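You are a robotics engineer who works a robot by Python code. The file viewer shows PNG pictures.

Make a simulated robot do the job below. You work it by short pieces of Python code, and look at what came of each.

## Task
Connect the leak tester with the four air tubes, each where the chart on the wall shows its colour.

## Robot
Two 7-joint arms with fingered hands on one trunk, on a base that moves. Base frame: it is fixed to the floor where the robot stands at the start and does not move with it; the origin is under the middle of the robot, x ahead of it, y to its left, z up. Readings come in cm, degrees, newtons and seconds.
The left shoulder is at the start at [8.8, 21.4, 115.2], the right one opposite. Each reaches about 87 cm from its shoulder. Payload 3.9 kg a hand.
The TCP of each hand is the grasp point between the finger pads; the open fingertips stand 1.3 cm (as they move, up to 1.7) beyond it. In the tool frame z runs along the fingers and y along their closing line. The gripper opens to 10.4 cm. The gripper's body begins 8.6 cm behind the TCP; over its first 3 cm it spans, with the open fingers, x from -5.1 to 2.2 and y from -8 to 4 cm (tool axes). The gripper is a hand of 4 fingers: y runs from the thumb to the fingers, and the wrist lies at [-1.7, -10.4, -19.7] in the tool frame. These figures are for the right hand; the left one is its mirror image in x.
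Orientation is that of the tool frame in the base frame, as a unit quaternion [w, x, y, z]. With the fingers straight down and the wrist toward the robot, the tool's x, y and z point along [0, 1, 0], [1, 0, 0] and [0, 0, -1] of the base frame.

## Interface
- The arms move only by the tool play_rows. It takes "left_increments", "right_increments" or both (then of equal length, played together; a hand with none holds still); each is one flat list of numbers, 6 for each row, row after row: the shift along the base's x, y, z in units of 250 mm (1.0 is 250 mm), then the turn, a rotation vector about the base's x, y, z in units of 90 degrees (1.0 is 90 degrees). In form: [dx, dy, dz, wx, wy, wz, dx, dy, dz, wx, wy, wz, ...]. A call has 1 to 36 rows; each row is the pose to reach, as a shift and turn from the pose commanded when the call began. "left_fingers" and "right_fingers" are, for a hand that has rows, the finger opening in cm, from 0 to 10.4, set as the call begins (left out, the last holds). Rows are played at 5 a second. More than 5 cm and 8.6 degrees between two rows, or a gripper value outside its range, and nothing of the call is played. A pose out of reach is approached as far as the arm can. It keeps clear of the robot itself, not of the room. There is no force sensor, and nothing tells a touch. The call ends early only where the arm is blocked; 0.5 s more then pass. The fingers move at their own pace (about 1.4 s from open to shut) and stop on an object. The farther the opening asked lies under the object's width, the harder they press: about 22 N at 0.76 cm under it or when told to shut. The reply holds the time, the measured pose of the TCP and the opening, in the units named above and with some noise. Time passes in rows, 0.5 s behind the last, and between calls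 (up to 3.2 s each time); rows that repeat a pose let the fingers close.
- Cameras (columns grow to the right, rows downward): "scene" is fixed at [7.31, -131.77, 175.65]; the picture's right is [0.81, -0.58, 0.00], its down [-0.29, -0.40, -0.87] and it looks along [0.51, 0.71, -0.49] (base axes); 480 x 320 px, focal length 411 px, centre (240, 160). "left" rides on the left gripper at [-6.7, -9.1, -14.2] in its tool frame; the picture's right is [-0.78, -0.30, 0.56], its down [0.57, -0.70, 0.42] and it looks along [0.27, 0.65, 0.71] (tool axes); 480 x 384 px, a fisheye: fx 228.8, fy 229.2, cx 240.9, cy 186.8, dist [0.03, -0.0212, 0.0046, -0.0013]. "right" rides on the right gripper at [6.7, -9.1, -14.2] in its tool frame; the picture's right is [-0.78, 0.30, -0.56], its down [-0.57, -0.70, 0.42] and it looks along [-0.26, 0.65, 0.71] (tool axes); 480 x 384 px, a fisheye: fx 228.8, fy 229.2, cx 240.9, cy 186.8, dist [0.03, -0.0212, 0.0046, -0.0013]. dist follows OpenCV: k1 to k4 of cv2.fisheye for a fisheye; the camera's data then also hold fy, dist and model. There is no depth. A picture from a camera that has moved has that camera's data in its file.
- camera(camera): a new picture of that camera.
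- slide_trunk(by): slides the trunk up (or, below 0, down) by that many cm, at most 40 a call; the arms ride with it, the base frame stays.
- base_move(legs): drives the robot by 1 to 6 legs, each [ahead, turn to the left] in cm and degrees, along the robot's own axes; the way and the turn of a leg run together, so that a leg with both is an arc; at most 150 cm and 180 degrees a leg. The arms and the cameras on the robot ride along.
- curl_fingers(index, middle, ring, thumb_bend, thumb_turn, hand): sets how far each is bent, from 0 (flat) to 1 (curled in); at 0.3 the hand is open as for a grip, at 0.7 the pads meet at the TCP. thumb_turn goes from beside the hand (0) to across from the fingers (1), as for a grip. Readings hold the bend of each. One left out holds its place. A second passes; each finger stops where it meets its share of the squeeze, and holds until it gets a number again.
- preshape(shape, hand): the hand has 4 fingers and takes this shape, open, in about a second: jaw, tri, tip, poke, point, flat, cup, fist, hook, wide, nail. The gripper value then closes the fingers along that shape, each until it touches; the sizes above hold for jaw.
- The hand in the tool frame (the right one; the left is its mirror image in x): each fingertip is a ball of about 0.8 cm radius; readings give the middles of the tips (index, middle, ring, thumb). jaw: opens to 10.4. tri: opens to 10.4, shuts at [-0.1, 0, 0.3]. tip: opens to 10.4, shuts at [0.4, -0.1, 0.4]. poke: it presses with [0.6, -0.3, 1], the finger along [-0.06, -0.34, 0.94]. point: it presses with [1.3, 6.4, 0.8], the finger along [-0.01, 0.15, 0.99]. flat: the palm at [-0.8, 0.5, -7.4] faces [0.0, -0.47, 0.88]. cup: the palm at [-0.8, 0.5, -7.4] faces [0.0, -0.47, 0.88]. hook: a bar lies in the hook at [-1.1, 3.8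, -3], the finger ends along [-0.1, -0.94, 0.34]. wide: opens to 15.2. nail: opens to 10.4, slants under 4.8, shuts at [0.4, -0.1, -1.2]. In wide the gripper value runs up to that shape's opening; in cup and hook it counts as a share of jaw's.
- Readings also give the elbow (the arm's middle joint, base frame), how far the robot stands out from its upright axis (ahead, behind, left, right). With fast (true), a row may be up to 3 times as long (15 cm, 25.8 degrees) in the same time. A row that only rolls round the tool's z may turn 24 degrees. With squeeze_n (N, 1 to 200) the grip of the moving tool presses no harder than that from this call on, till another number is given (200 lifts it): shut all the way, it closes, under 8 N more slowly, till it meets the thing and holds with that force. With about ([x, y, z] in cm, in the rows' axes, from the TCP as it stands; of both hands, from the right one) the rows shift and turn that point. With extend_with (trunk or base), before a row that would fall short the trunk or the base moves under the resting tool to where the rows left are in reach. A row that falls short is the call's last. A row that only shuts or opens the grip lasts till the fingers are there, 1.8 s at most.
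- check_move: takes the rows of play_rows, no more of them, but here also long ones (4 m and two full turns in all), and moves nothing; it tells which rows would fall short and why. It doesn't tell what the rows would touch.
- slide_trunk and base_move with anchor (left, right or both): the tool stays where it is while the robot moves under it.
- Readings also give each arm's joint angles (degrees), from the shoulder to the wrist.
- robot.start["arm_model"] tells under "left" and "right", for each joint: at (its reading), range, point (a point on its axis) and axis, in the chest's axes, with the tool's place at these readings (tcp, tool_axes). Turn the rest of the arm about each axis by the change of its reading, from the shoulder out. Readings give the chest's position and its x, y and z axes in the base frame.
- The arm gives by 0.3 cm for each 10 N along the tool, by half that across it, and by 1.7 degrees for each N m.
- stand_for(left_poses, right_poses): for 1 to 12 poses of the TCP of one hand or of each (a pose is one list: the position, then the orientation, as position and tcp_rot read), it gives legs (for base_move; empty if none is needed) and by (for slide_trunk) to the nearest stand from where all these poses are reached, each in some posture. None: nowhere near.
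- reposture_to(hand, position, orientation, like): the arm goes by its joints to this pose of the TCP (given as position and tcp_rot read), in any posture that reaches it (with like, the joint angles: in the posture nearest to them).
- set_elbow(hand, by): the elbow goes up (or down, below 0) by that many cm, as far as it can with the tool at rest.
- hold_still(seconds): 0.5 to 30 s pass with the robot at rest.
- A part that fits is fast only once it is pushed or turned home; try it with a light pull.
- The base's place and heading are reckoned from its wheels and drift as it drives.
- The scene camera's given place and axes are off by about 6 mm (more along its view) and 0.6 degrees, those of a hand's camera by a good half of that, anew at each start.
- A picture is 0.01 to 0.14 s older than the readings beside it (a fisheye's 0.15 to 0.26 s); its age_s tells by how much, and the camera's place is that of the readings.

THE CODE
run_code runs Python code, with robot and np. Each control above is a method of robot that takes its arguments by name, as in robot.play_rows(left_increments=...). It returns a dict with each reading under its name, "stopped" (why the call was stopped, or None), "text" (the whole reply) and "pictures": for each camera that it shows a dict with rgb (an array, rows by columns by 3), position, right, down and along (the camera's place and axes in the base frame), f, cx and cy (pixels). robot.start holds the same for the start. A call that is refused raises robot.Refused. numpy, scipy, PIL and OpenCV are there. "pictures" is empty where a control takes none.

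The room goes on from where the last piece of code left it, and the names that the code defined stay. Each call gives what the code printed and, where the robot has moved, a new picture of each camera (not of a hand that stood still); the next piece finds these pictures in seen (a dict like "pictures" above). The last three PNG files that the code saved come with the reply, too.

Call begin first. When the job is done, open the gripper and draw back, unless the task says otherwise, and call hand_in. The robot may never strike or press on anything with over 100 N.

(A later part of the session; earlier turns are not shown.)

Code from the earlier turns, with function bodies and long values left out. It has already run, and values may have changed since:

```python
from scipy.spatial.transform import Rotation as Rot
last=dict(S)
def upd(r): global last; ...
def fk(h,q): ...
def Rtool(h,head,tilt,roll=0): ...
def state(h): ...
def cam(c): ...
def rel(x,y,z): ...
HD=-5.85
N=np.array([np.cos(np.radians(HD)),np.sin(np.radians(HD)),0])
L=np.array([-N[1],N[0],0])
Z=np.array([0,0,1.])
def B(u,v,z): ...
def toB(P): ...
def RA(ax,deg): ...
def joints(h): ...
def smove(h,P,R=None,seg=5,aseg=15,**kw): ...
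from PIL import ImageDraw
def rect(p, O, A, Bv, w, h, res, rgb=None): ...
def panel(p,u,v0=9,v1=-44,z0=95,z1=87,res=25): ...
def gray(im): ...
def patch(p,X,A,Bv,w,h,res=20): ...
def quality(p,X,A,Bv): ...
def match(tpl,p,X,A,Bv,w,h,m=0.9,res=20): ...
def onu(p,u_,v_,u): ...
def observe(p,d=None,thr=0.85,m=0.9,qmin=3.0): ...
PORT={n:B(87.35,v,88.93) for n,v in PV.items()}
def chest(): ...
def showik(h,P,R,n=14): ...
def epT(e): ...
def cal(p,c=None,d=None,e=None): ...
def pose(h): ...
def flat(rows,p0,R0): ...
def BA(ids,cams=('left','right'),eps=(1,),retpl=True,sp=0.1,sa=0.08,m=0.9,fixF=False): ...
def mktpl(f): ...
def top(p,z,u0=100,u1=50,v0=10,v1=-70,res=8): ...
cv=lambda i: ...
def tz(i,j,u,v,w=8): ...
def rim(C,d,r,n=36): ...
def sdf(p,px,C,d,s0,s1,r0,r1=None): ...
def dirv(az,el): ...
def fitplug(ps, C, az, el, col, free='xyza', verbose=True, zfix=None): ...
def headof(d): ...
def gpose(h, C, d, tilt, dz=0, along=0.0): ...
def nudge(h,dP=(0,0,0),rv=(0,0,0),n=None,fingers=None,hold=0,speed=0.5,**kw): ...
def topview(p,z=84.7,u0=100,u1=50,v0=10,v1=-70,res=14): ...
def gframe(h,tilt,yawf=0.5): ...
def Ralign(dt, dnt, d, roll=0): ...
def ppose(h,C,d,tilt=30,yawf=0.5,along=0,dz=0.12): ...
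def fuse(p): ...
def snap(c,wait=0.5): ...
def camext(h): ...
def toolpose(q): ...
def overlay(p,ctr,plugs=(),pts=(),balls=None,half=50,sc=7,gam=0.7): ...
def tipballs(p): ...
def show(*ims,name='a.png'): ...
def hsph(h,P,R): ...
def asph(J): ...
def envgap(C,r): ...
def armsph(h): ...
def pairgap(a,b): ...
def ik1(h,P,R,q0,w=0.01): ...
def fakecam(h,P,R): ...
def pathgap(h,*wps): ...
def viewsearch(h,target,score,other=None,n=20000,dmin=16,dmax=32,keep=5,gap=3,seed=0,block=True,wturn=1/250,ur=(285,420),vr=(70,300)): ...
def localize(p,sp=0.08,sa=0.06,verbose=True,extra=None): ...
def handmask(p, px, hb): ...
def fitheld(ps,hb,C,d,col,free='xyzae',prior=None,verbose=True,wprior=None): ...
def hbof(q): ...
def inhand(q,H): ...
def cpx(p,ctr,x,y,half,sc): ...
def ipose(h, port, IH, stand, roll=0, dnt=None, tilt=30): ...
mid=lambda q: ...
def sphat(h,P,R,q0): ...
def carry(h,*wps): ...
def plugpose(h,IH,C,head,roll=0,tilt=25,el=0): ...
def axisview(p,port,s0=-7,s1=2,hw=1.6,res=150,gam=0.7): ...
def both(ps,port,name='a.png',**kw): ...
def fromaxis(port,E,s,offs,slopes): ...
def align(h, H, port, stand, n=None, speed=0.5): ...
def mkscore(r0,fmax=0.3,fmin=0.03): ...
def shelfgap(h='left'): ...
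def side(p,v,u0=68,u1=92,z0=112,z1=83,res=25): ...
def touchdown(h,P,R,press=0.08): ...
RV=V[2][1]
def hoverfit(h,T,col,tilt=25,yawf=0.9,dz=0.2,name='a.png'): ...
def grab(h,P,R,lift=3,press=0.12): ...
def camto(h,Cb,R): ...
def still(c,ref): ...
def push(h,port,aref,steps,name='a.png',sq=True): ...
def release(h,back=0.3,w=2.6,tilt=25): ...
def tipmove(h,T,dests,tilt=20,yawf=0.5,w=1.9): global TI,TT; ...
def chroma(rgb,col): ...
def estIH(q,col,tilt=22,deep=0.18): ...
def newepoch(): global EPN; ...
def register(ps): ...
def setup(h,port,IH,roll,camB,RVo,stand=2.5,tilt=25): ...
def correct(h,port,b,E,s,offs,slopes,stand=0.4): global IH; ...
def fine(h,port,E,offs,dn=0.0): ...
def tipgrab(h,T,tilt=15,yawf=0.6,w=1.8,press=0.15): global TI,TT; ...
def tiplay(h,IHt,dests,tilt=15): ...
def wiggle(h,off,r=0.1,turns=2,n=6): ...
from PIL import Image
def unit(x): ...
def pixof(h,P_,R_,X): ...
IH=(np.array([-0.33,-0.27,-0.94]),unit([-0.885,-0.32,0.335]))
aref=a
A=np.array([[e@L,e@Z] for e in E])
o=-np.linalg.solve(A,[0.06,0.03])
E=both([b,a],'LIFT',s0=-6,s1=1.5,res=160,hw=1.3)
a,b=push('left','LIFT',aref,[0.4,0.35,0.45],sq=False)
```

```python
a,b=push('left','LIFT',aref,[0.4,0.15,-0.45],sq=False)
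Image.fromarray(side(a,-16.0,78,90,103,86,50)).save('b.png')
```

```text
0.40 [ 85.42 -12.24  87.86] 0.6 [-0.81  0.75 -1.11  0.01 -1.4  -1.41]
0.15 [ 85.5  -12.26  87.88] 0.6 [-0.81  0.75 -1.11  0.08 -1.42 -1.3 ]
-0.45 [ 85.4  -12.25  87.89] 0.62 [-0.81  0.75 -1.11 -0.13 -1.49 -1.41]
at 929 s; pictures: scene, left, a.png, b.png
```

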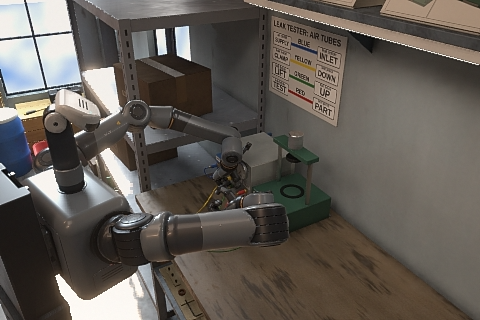

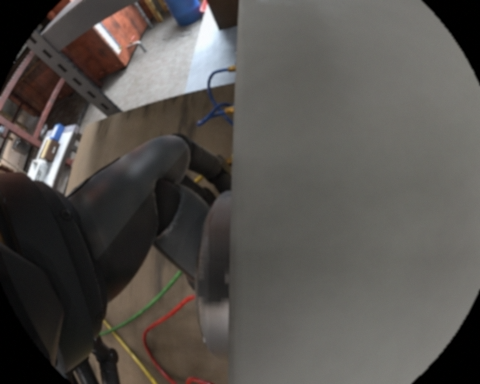

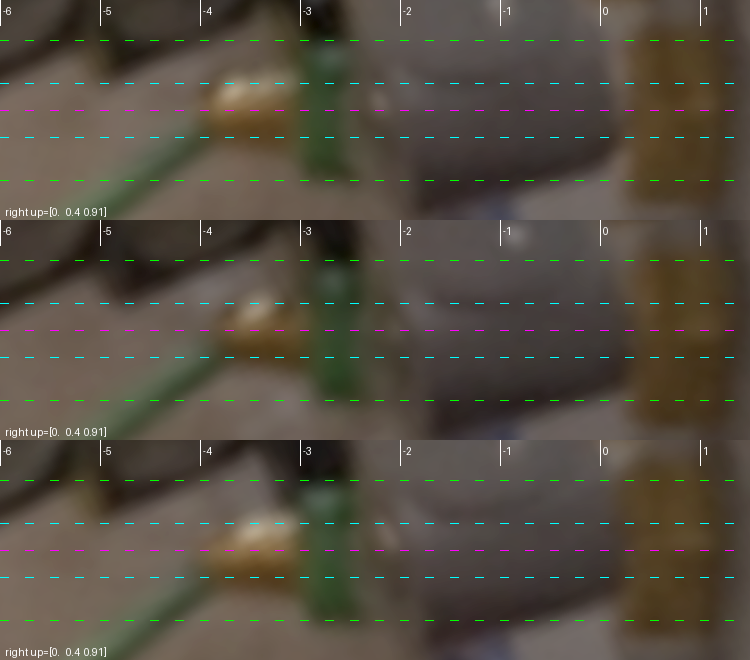

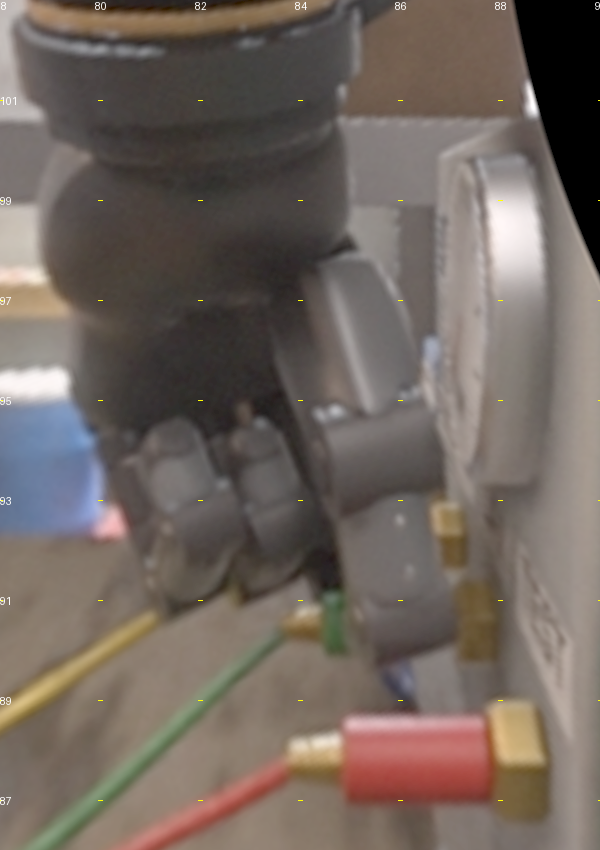

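```python
nudge('left',fingers=1.8,n=3)
nudge('left',-N*1.2,speed=0.4)
nudge('left',fingers=2.2,n=2)
b1=cal(snap('left')); a1=still('right',aref)
dt,dnt,m=gframe('left',32,1.0)
# raw-frame place of the port's axis, from the lined-up plug
Rb=Ralign(dt,dnt,N,-10); Pb=PORT['LIFT']+N*0.05+L*0.15+Z*0.0-N*4.4-Rb@m
tp,tR=toolpose(b1); rv=np.degrees(Rot.from_matrix(Rb@tR.T).as_rotvec()); print(toB(tp),toB(Pb),rv,last['left_gripper_width'])
nudge('left',Pb-tp,rv,speed=0.4)
b=cal(snap('left')); a=still('right',aref)
print(toB(toolpose(b)[0]),[toB(x[0]) for x in tipballs(b)])
E=both([a1,a,b],'LIFT',s0=-7,s1=1.5,res=130,hw=1.5)
```

```text
[ 84.14 -12.26  87.84] [ 83.26 -12.37  87.65] [  1.29 -11.99  -2.82] 2.14
[ 83.38 -12.42  87.69] [array([ 82.98, -10.22,  88.6 ]), array([ 83.4 , -13.9 ,  89.43])]
at 934 s; pictures: scene, left, a.png
```

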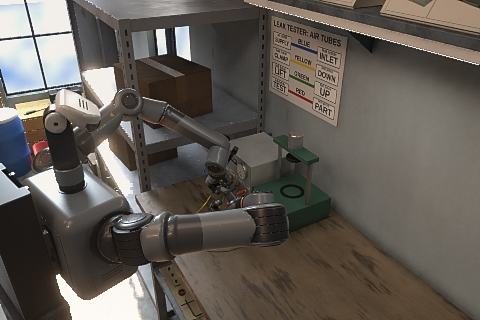

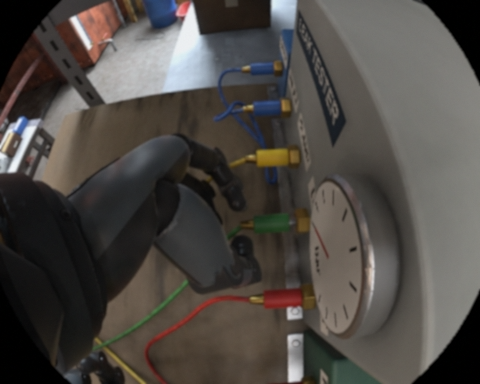

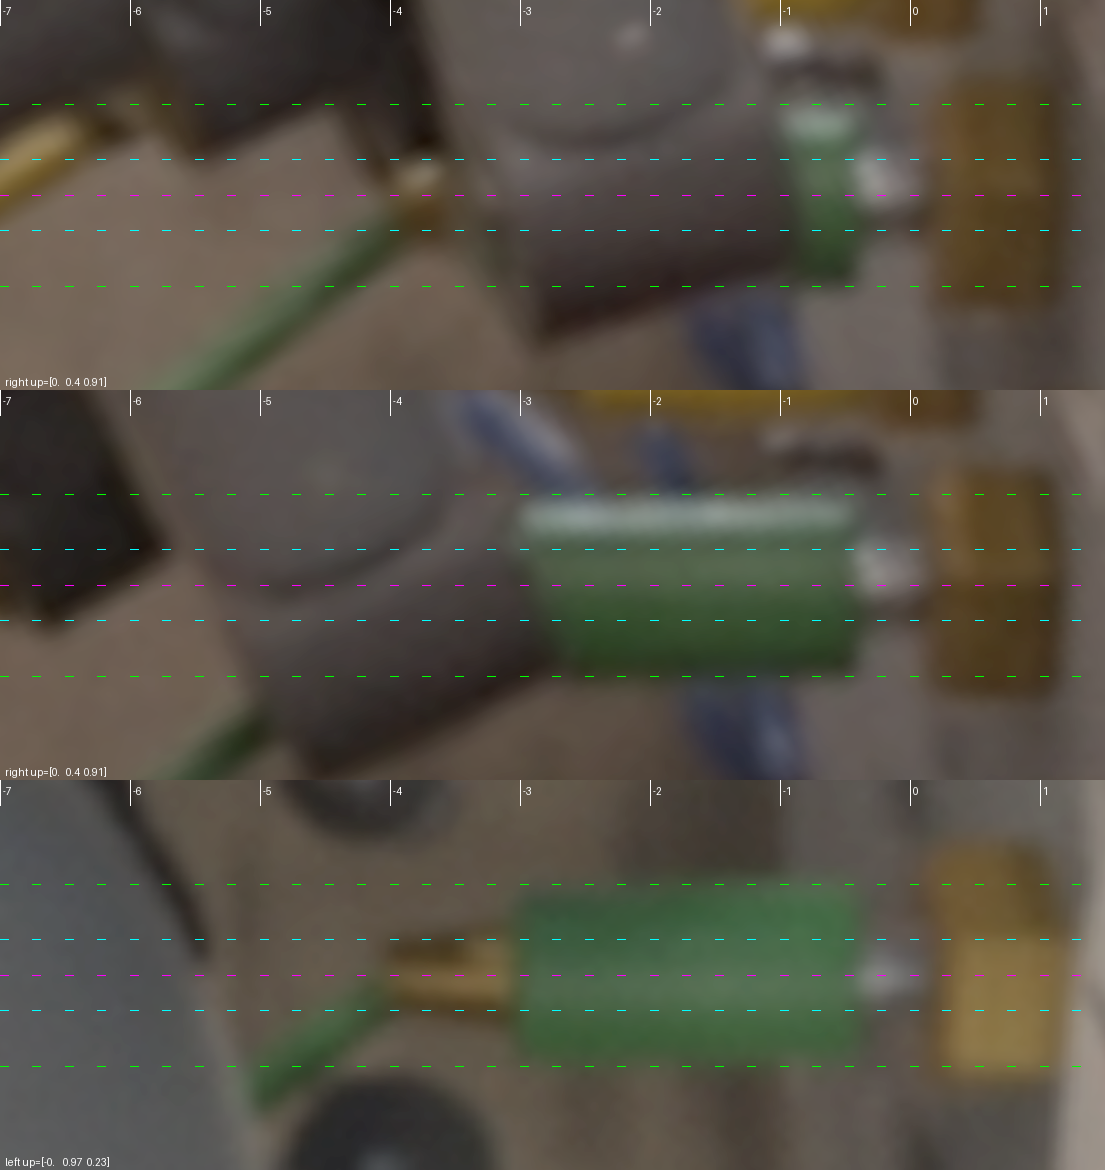

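```python
nudge('left',fingers=0.0,n=8,squeeze_n=22)
b=cal(snap('left')); a=still('right',aref)
print(last['left_gripper_width'],toB(toolpose(b)[0]),[toB(x[0]) for x in tipballs(b)])
both([a,b],'LIFT',s0=-7,s1=1.5,res=130,hw=1.5,name='b.png')
a,b=push('left','LIFT',aref,[0.5,0.4,0.3],sq=False)
```

```text
0.0 [ 83.23 -12.3   87.75] [array([ 83.09, -11.51,  88.93]), array([ 82.5 , -12.82,  89.15])]
0.50 [ 83.32 -12.37  87.67] 0.0 [-0.7   0.39 -1.18  0.22 -0.69 -1.5 ]
0.40 [ 83.45 -12.31  87.67] 0.0 [-0.7   0.39 -1.18  0.22 -0.69 -1.5 ]
0.30 [ 83.93 -12.29  87.74] 0.0 [-0.7   0.39 -1.18  0.22 -0.69 -1.5 ]
at 942 s; pictures: scene, left, b.png, a.png
```

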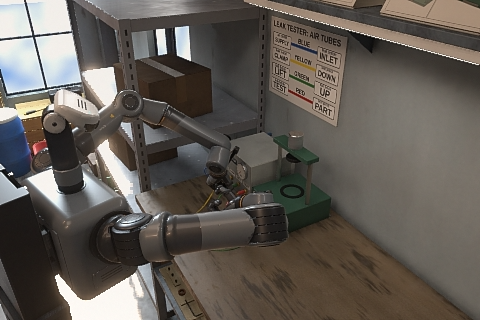

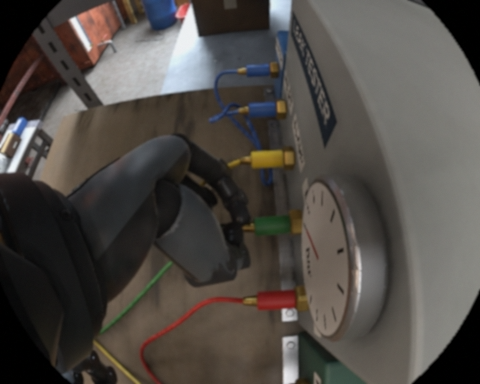

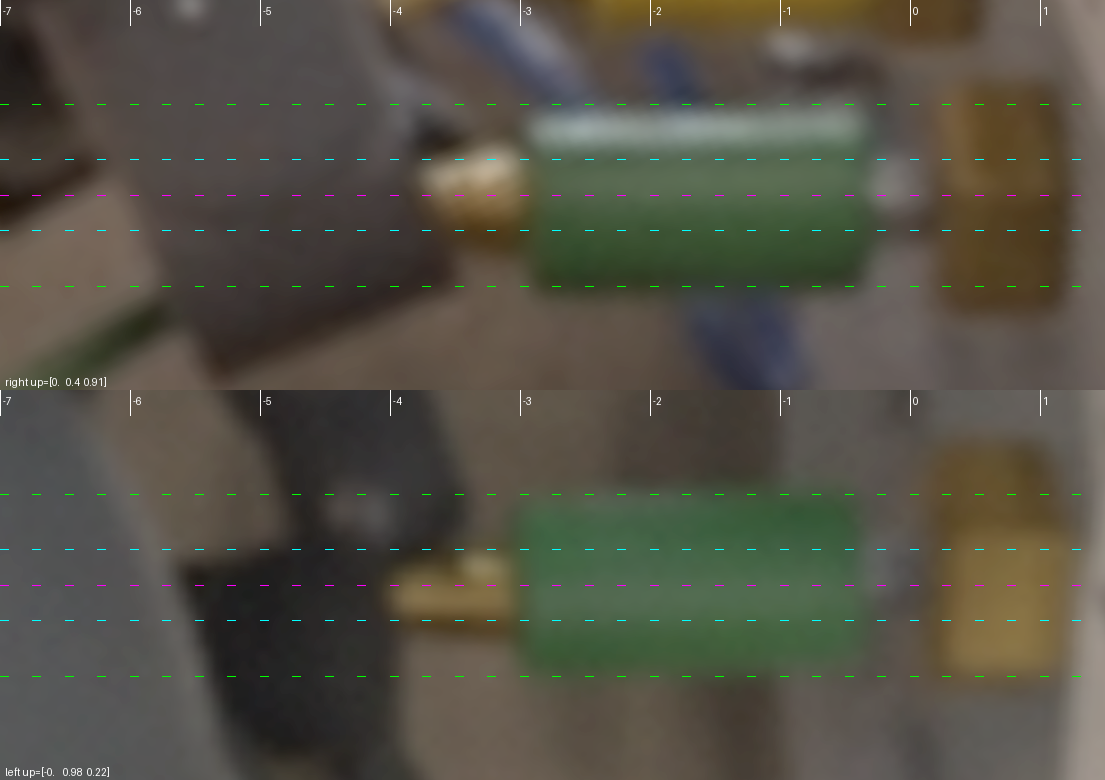

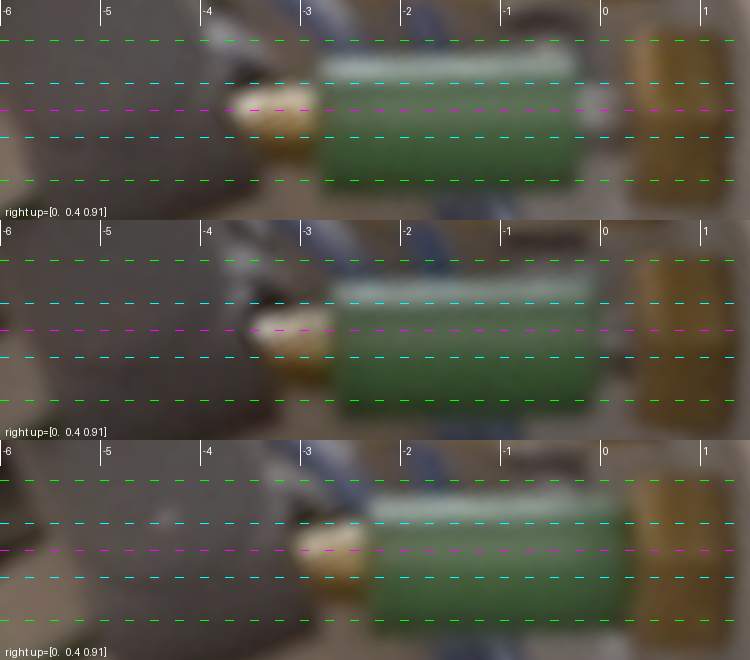

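```python
a,b=push('left','LIFT',aref,[0.2,-0.7,-0.3],sq=False)
both([a,b],'LIFT',s0=-7,s1=1.5,res=130,hw=1.5,name='b.png');
```

```text
0.20 [ 83.91 -12.23  87.71] 0.0 [-0.7   0.39 -1.18  0.33 -0.54 -1.6 ]
-0.70 [ 83.83 -12.19  87.7 ] 0.0 [-0.74  0.28 -1.2   0.21 -0.46 -1.54]
-0.30 [ 83.79 -12.23  87.69] 0.0 [-0.74  0.28 -1.2   0.21 -0.46 -1.54]
at 946 s; pictures: scene, a.png, b.png
```

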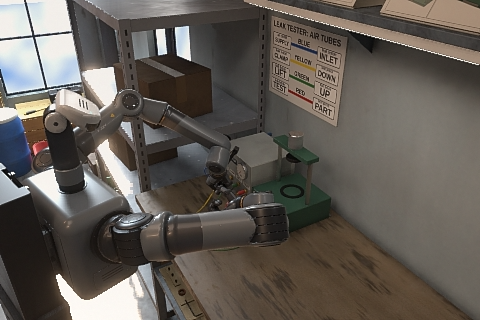

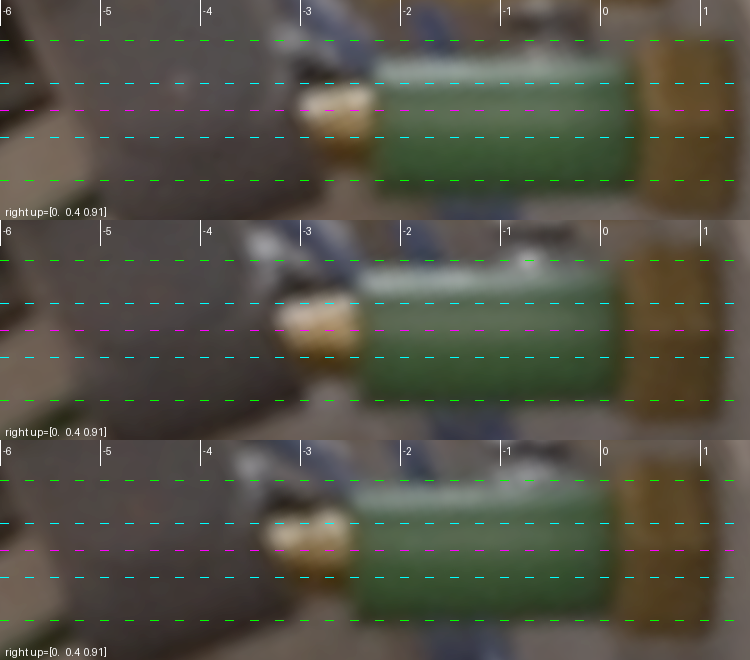

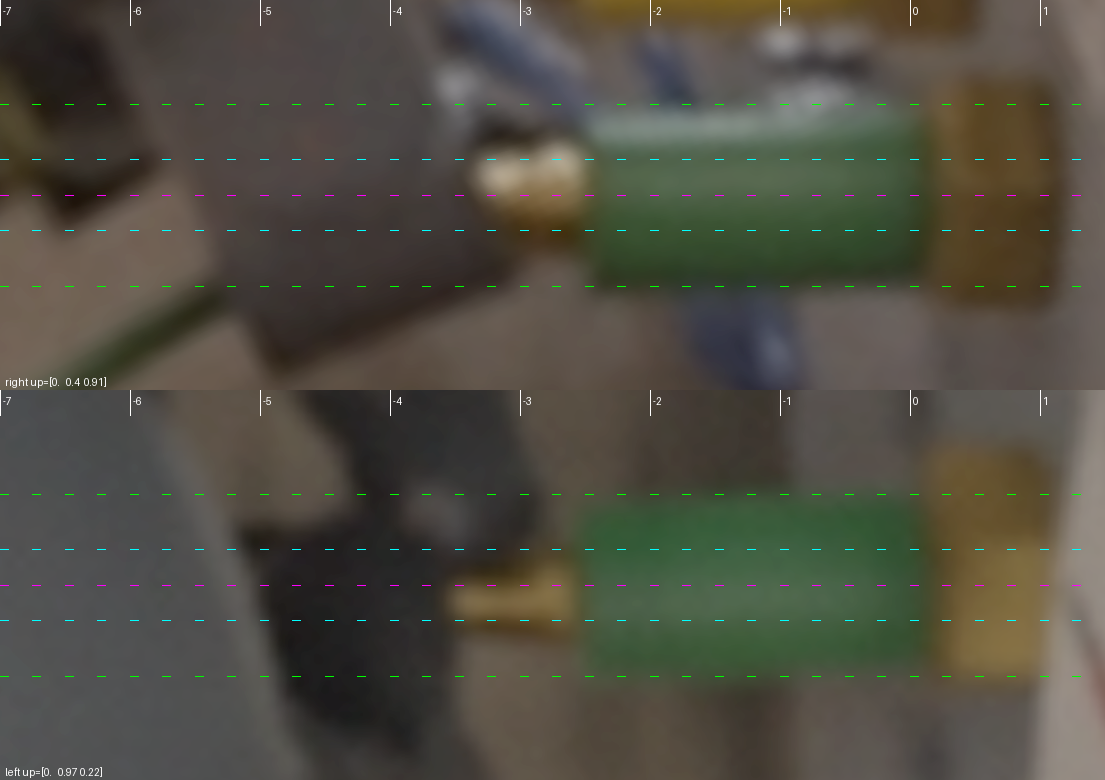

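```python
nudge('left',N*0.25,speed=0.2)
nudge('left',fingers=2.6,n=5)
up=-pose('left')[1]@gframe('left',28,1)[1]
nudge('left',up*3.0-N*0.6,speed=0.6)
b=cal(snap('left')); a=still('right',aref)
both([b,a],'LIFT',s0=-9,s1=1.5,res=110,hw=2.2)
print(pairgap(armsph('left'),armsph('right')))
```

```text
4.997952258769762
at 951 s; pictures: scene, left, a.png
```

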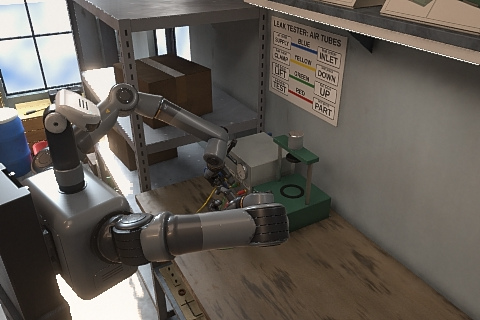

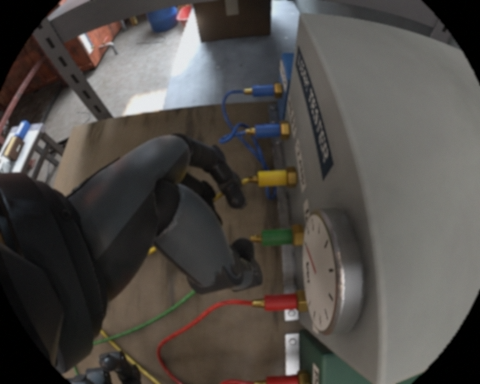

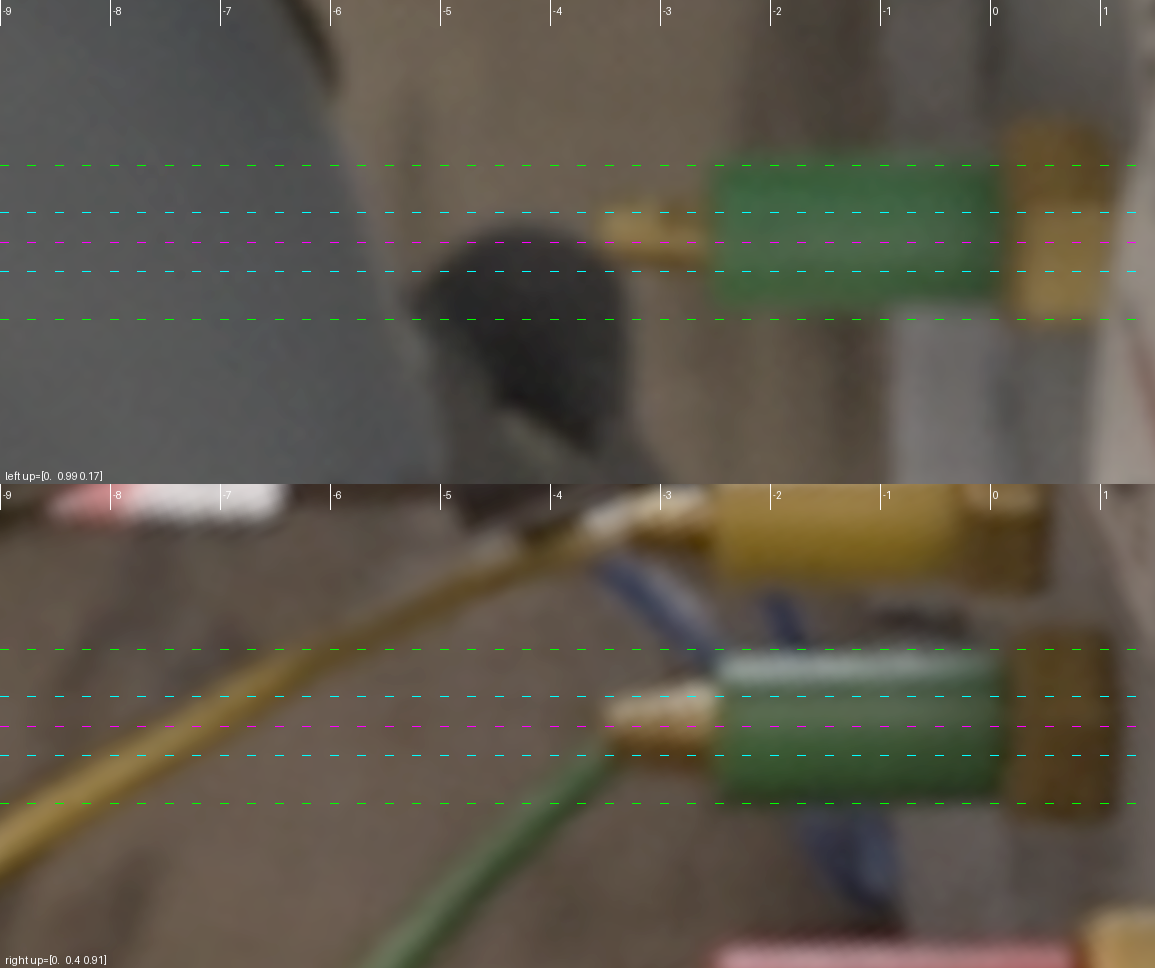

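```python
Pl,Rl=pose('left')
pathgap('left',(B(78,-9,94),Rl),(B(75,-2,93),Rl))
smove('left',B(78,-9,94),Rl,seg=5)
smove('left',B(75,-2,93),Rl,seg=5)
b=localize(snap('left'))
Pv=camto('right',B(80,-21,100),RV); g=pathgap('right',(Pv,RV))
Image.fromarray(b['rgb']).crop((220,100,420,320)).resize((1000,1100),Image.LANCZOS).save('a.png')
```

```text
path min: hand-env, arm-env, other arm, joint margin, -ik err [ 4.23  4.03  6.39 32.42 -0.  ] end q [ 103.   68. -104.  101. -102.   77.  -19.]
left p=[ 76.52 -17.07  93.99] w=2.68 q=[ 124.   47. -126.   94.  -82.   65.  -14.] elbow=[ 46.  -5. 132.] chestz=112.52 gap 13.6
left p=[74.41 -9.74 92.97] w=2.69 q=[ 119.   61. -124.  100.  -92.   66.  -18.] elbow=[ 43.   1. 130.] chestz=112.5 gap 10.5
loc left [ 0.05  0.07 -0.01  0.07  0.03  0.  ] ['SUPPLY', 'INLET', 'CLAMP', 'LIFT', 'logo'] rms 0.08
path min: hand-env, arm-env, other arm, joint margin, -ik err [ 3.43  7.53  2.3  40.69 -0.  ] end q [ 80.  47. -98.  96.  -6.  33. -83.]
at 954 s; pictures: scene, left, a.png
```

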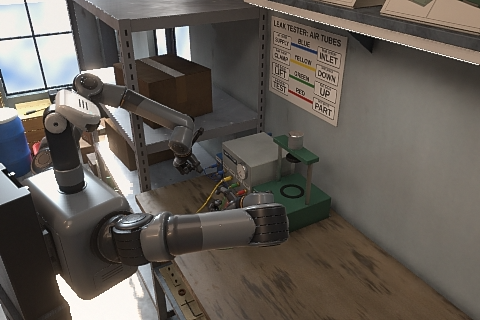

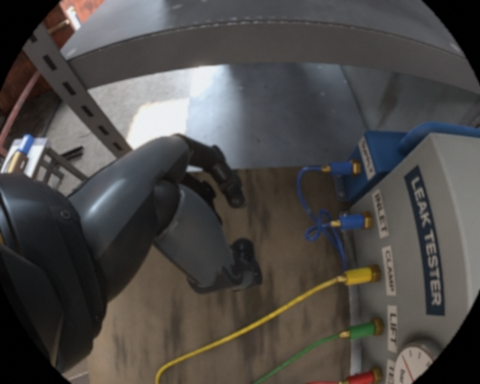

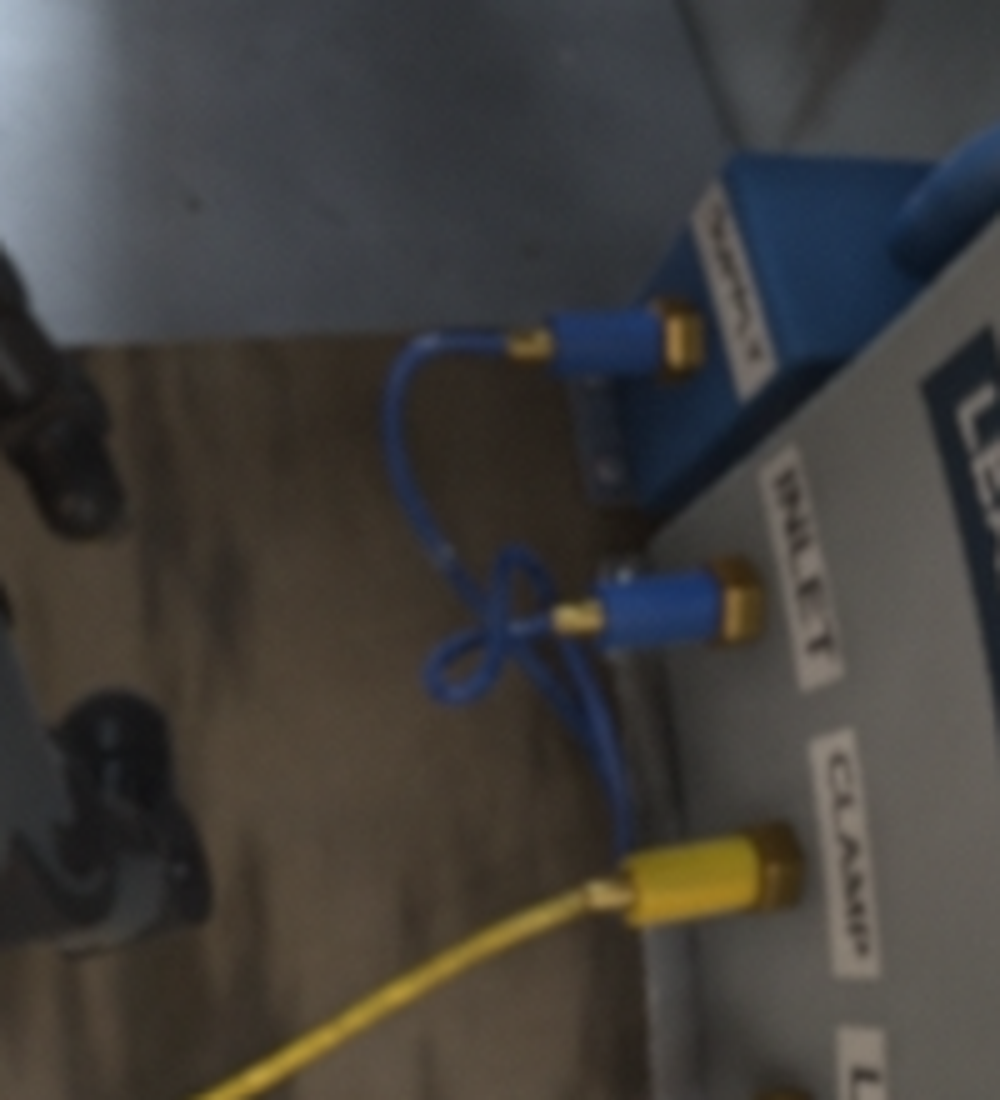

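```python
Pv=camto('right',B(84.5,-47,101),RV); g=pathgap('right',(Pv,RV))
smove('right',Pv,RV,seg=10)
a=localize(snap('right'))
g=pathgap('left',(B(81,-2,93),Rl),(B(80.5,-16,94),Rl))
smove('left',B(81,-2,93),Rl,seg=4)
b1=localize(snap('left'))
smove('left',B(80,-17,94),Rl,seg=8)
b2=localize(snap('left'))
print(toB(b1['position']),toB(b2['position']),toB(a['position']))
ims=[]
for port,p in [('SUPPLY',b1),('INLET',b1),('CLAMP',b1),('LIFT',b2),('TEST',b2),('PART',b2),('DOWN',a),('UP',a)]:
    im=Image.fromarray(axisview(p,port,s0=-4.5,s1=1.5,res=100,hw=1.3)[0]); ImageDraw.Draw(im).text((10,40),port,fill=(255,255,255)); ims.append(np.array(im))
Image.fromarray(np.concatenate([np.concatenate(ims[i:i+2],1) for i in range(0,8,2)],0)).save('a.png')
```

```text
path min: hand-env, arm-env, other arm, joint margin, -ik err [ 2.57  8.4  15.45 38.32 -0.  ] end q [ 68.  86. -95. 106. -11.  60. -94.]
right p=[ 67.97 -42.05  96.99] w=2.64 q=[  90.   86. -120.  108.   -1.   58. -102.] elbow=[ 49. -82. 120.] chestz=112.27 gap 64.6
loc right [ 0.01 -0.24 -0.04  0.01 -0.    0.01] [] rms -1.00
path min: hand-env, arm-env, other arm, joint margin, -ik err [ 2.27  3.55 11.11 32.4  -0.  ] end q [ 107.   42. -101.   85.  -94.   83.  -12.]
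left p=[ 80.62 -10.09  92.8 ] w=2.69 q=[ 121.   49. -132.   85.  -79.   59.  -26.] elbow=[ 46.  -4. 130.] chestz=112.6 gap 11.5
loc left [-0.06  0.11 -0.04 -0.    0.03 -0.01] ['SUPPLY', 'INLET', 'LIFT', 'logo'] rms 0.07
left p=[ 77.68 -25.11  94.13] w=2.69 q=[ 120.   36. -118.   85.  -80.   72.  -10.] elbow=[ 49. -10. 130.] chestz=112.74 gap 15.6
loc left [ 0.08  0.    0.08 -0.01  0.   -0.04] ['PART', 'logo'] rms 0.03
[ 81.95  -5.71 110.77] [ 80.76 -21.04 111.99] [ 84.64 -47.24 100.85]
at 964 s; pictures: scene, right, left, a.png
```

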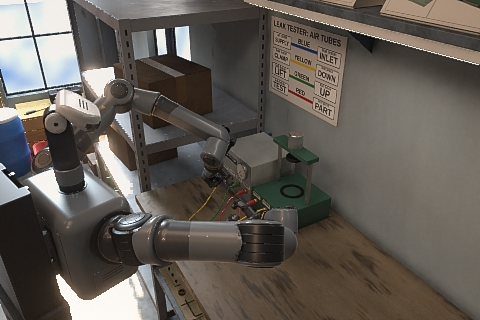

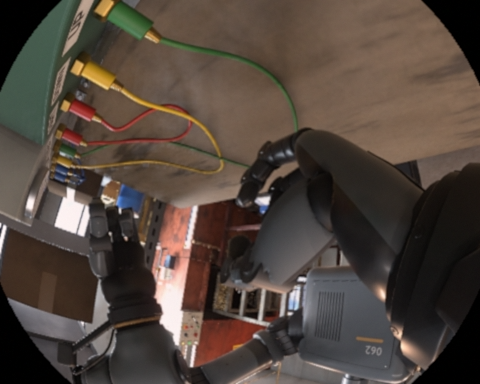

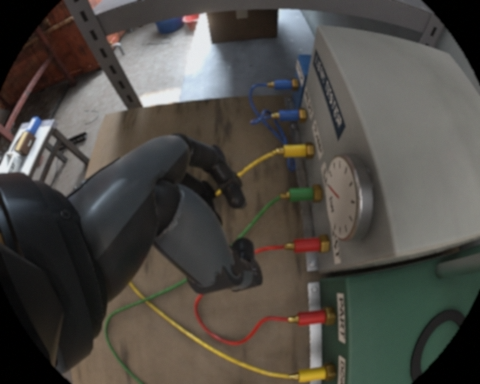

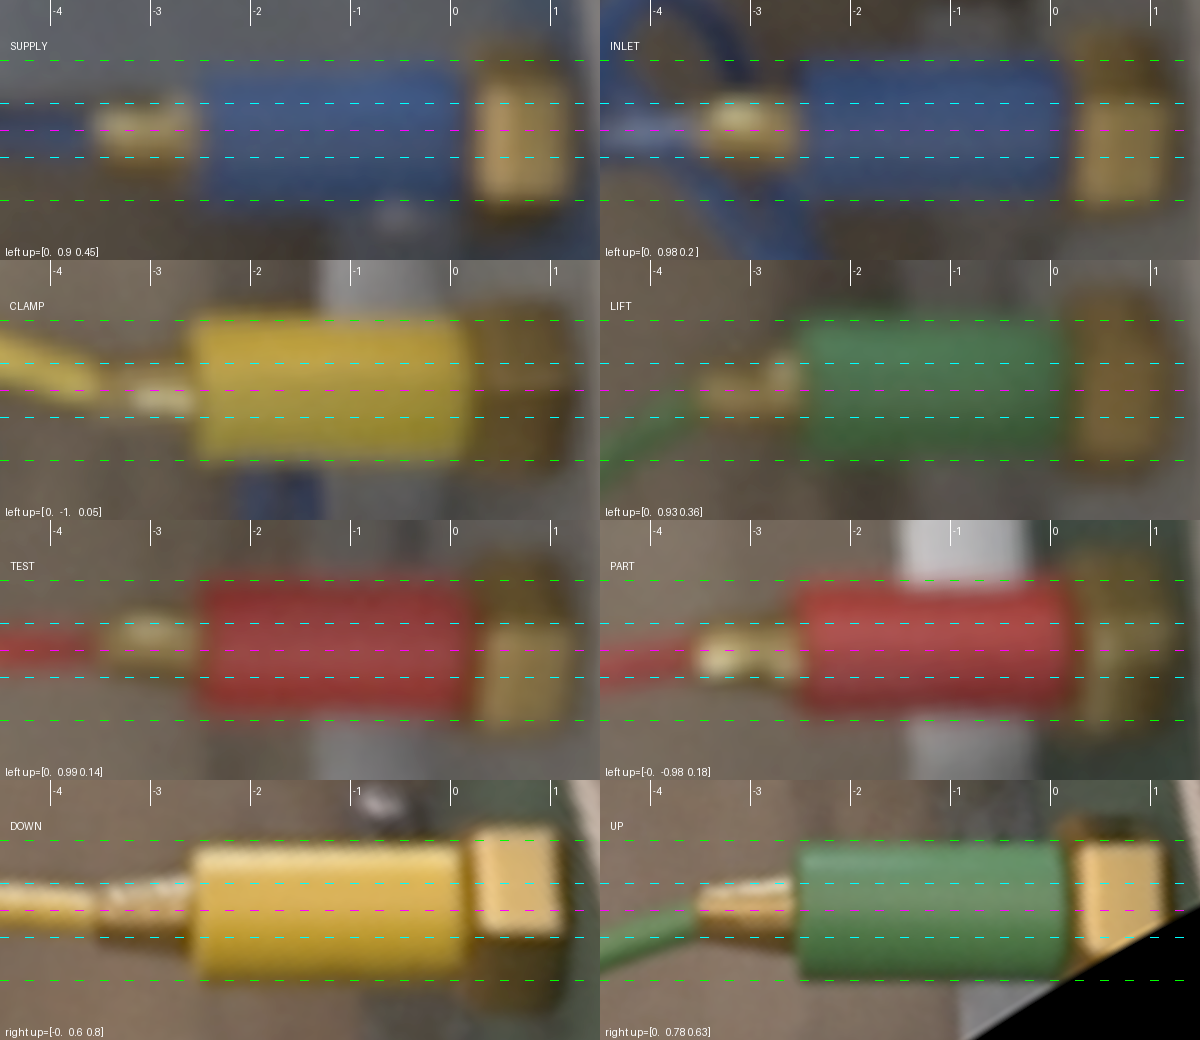

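```python
Rl2=Rtool('left',HD-45,15)
g=pathgap('right',(B(68,-55,104),RV))
smove('right',B(68,-55,104),RV,seg=8)
g=pathgap('left',(B(72,-15,98),Rl),(B(65,-12,101),Rl2))
smove('left',B(72,-15,98),Rl,seg=6)
smove('left',B(65,-12,101),Rl2,seg=5,aseg=15)
print(pairgap(armsph('left'),armsph('right')))
nudge('left',fingers=8.0,n=6); nudge('right',fingers=8.0,n=6)
upd(robot.hold_still(seconds=3))
b=localize(snap('left')); s=snap('scene',0)
Image.fromarray(b['rgb']).resize((1200,960),Image.LANCZOS).save('a.png')
Image.fromarray(s['rgb']).crop((170,0,360,270)).resize((760,1080),Image.LANCZOS).save('b.png')
print(state('left'),state('right'))
```

```text
path min: hand-env, arm-env, other arm, joint margin, -ik err [ 7.38 15.57 12.31 27.44 -0.  ] end q [  60.  116.  -91.  107.  -12.   88. -104.]
right p=[ 62.01 -61.54 104.02] w=2.64 q=[  88.  117. -117.  106.  -16.   88. -101.] elbow=[ 34. -87. 122.] chestz=112.74 gap 67.5
path min: hand-env, arm-env, other arm, joint margin, -ik err [ 3.7   7.27 24.77 12.41 -0.  ] end q [ 114.   85.  -97.  132. -105.   73.  -72.]
left p=[ 70.05 -22.36  98.05] w=2.69 q=[ 129.   50. -119.  106.  -81.   74.   -5.] elbow=[ 44.  -5. 134.] chestz=112.62 gap 15.6
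left p=[ 63.47 -18.61 100.9 ] w=2.69 q=[ 140.   78. -125.  130. -100.   61.  -68.] elbow=[ 33.   4. 134.] chestz=112.57 gap 18.7
32.99931282079956
loc left [ 0.05 -0.09 -0.02 -0.02 -0.02 -0.09] ['SUPPLY', 'INLET', 'CLAMP', 'LIFT', 'TEST', 'PART', 'DOWN', 'logo', 'gauge', 'ring'] rms 0.11
left p=[ 63.48 -18.64 100.9 ] w=8.05 q=[ 140.   78. -125.  130. -100.   61.  -68.] elbow=[ 33.   4. 134.] chestz=112.57 right p=[ 61.96 -61.62 103.97] w=8.18 q=[  88.  117. -117.  106.  -16.   88. -101.] elbow=[ 35. -87. 122.] chestz=112.57
at 983 s; pictures: scene, right, left, a.png, b.png
```

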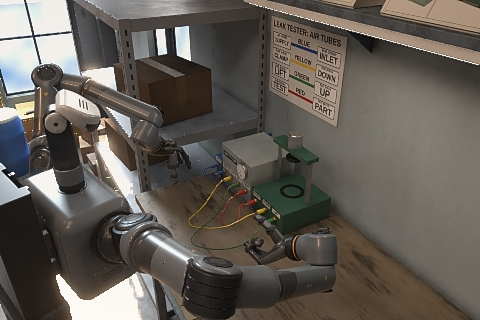

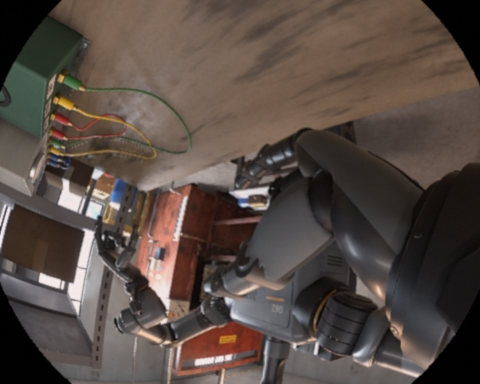

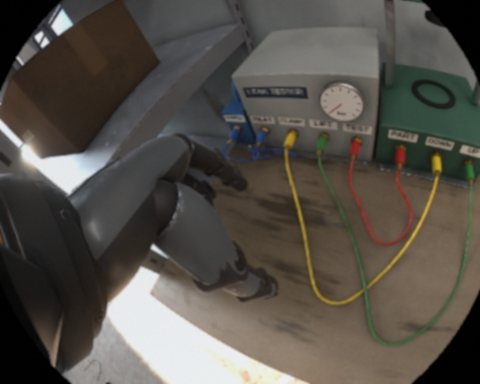

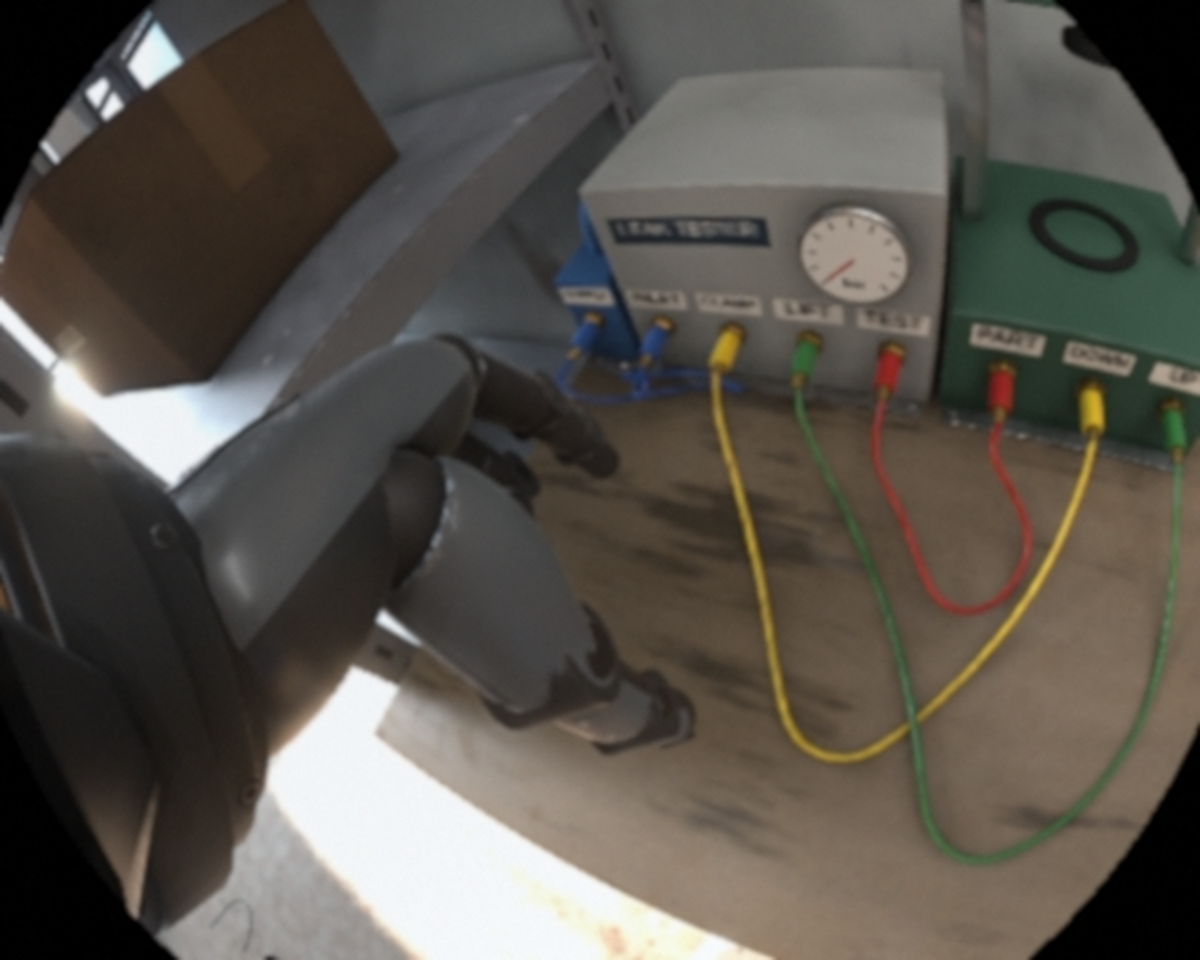

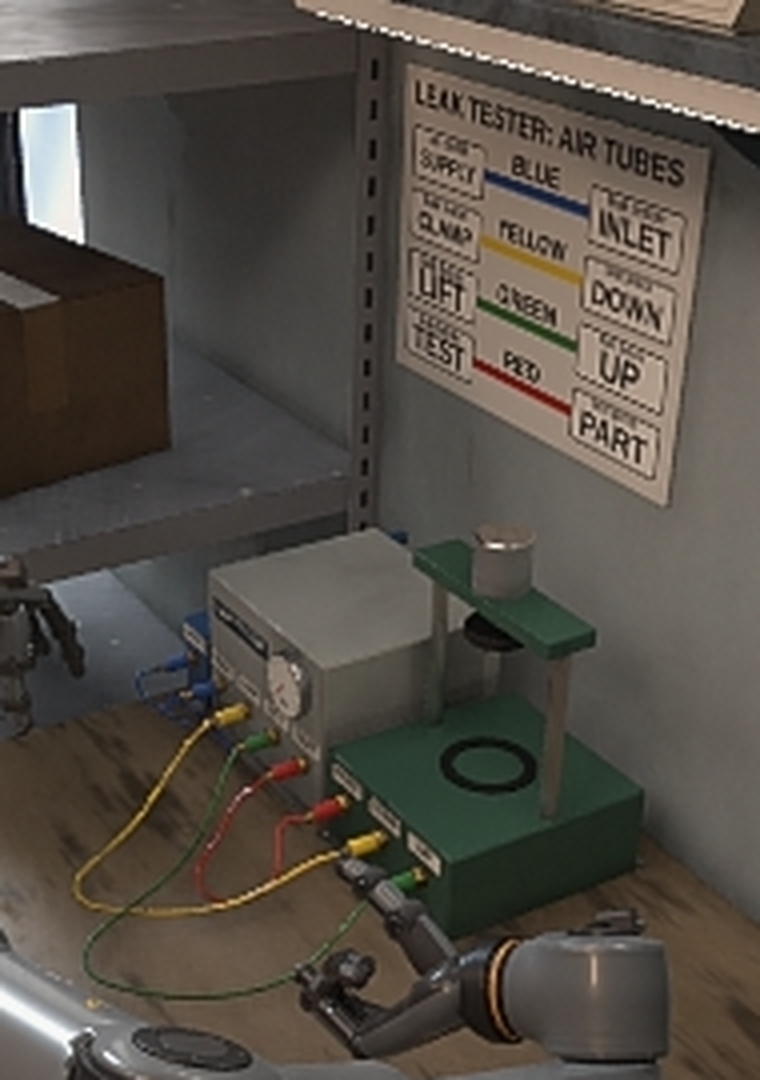

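Request:
hand_in()

```text
Handed in.
```

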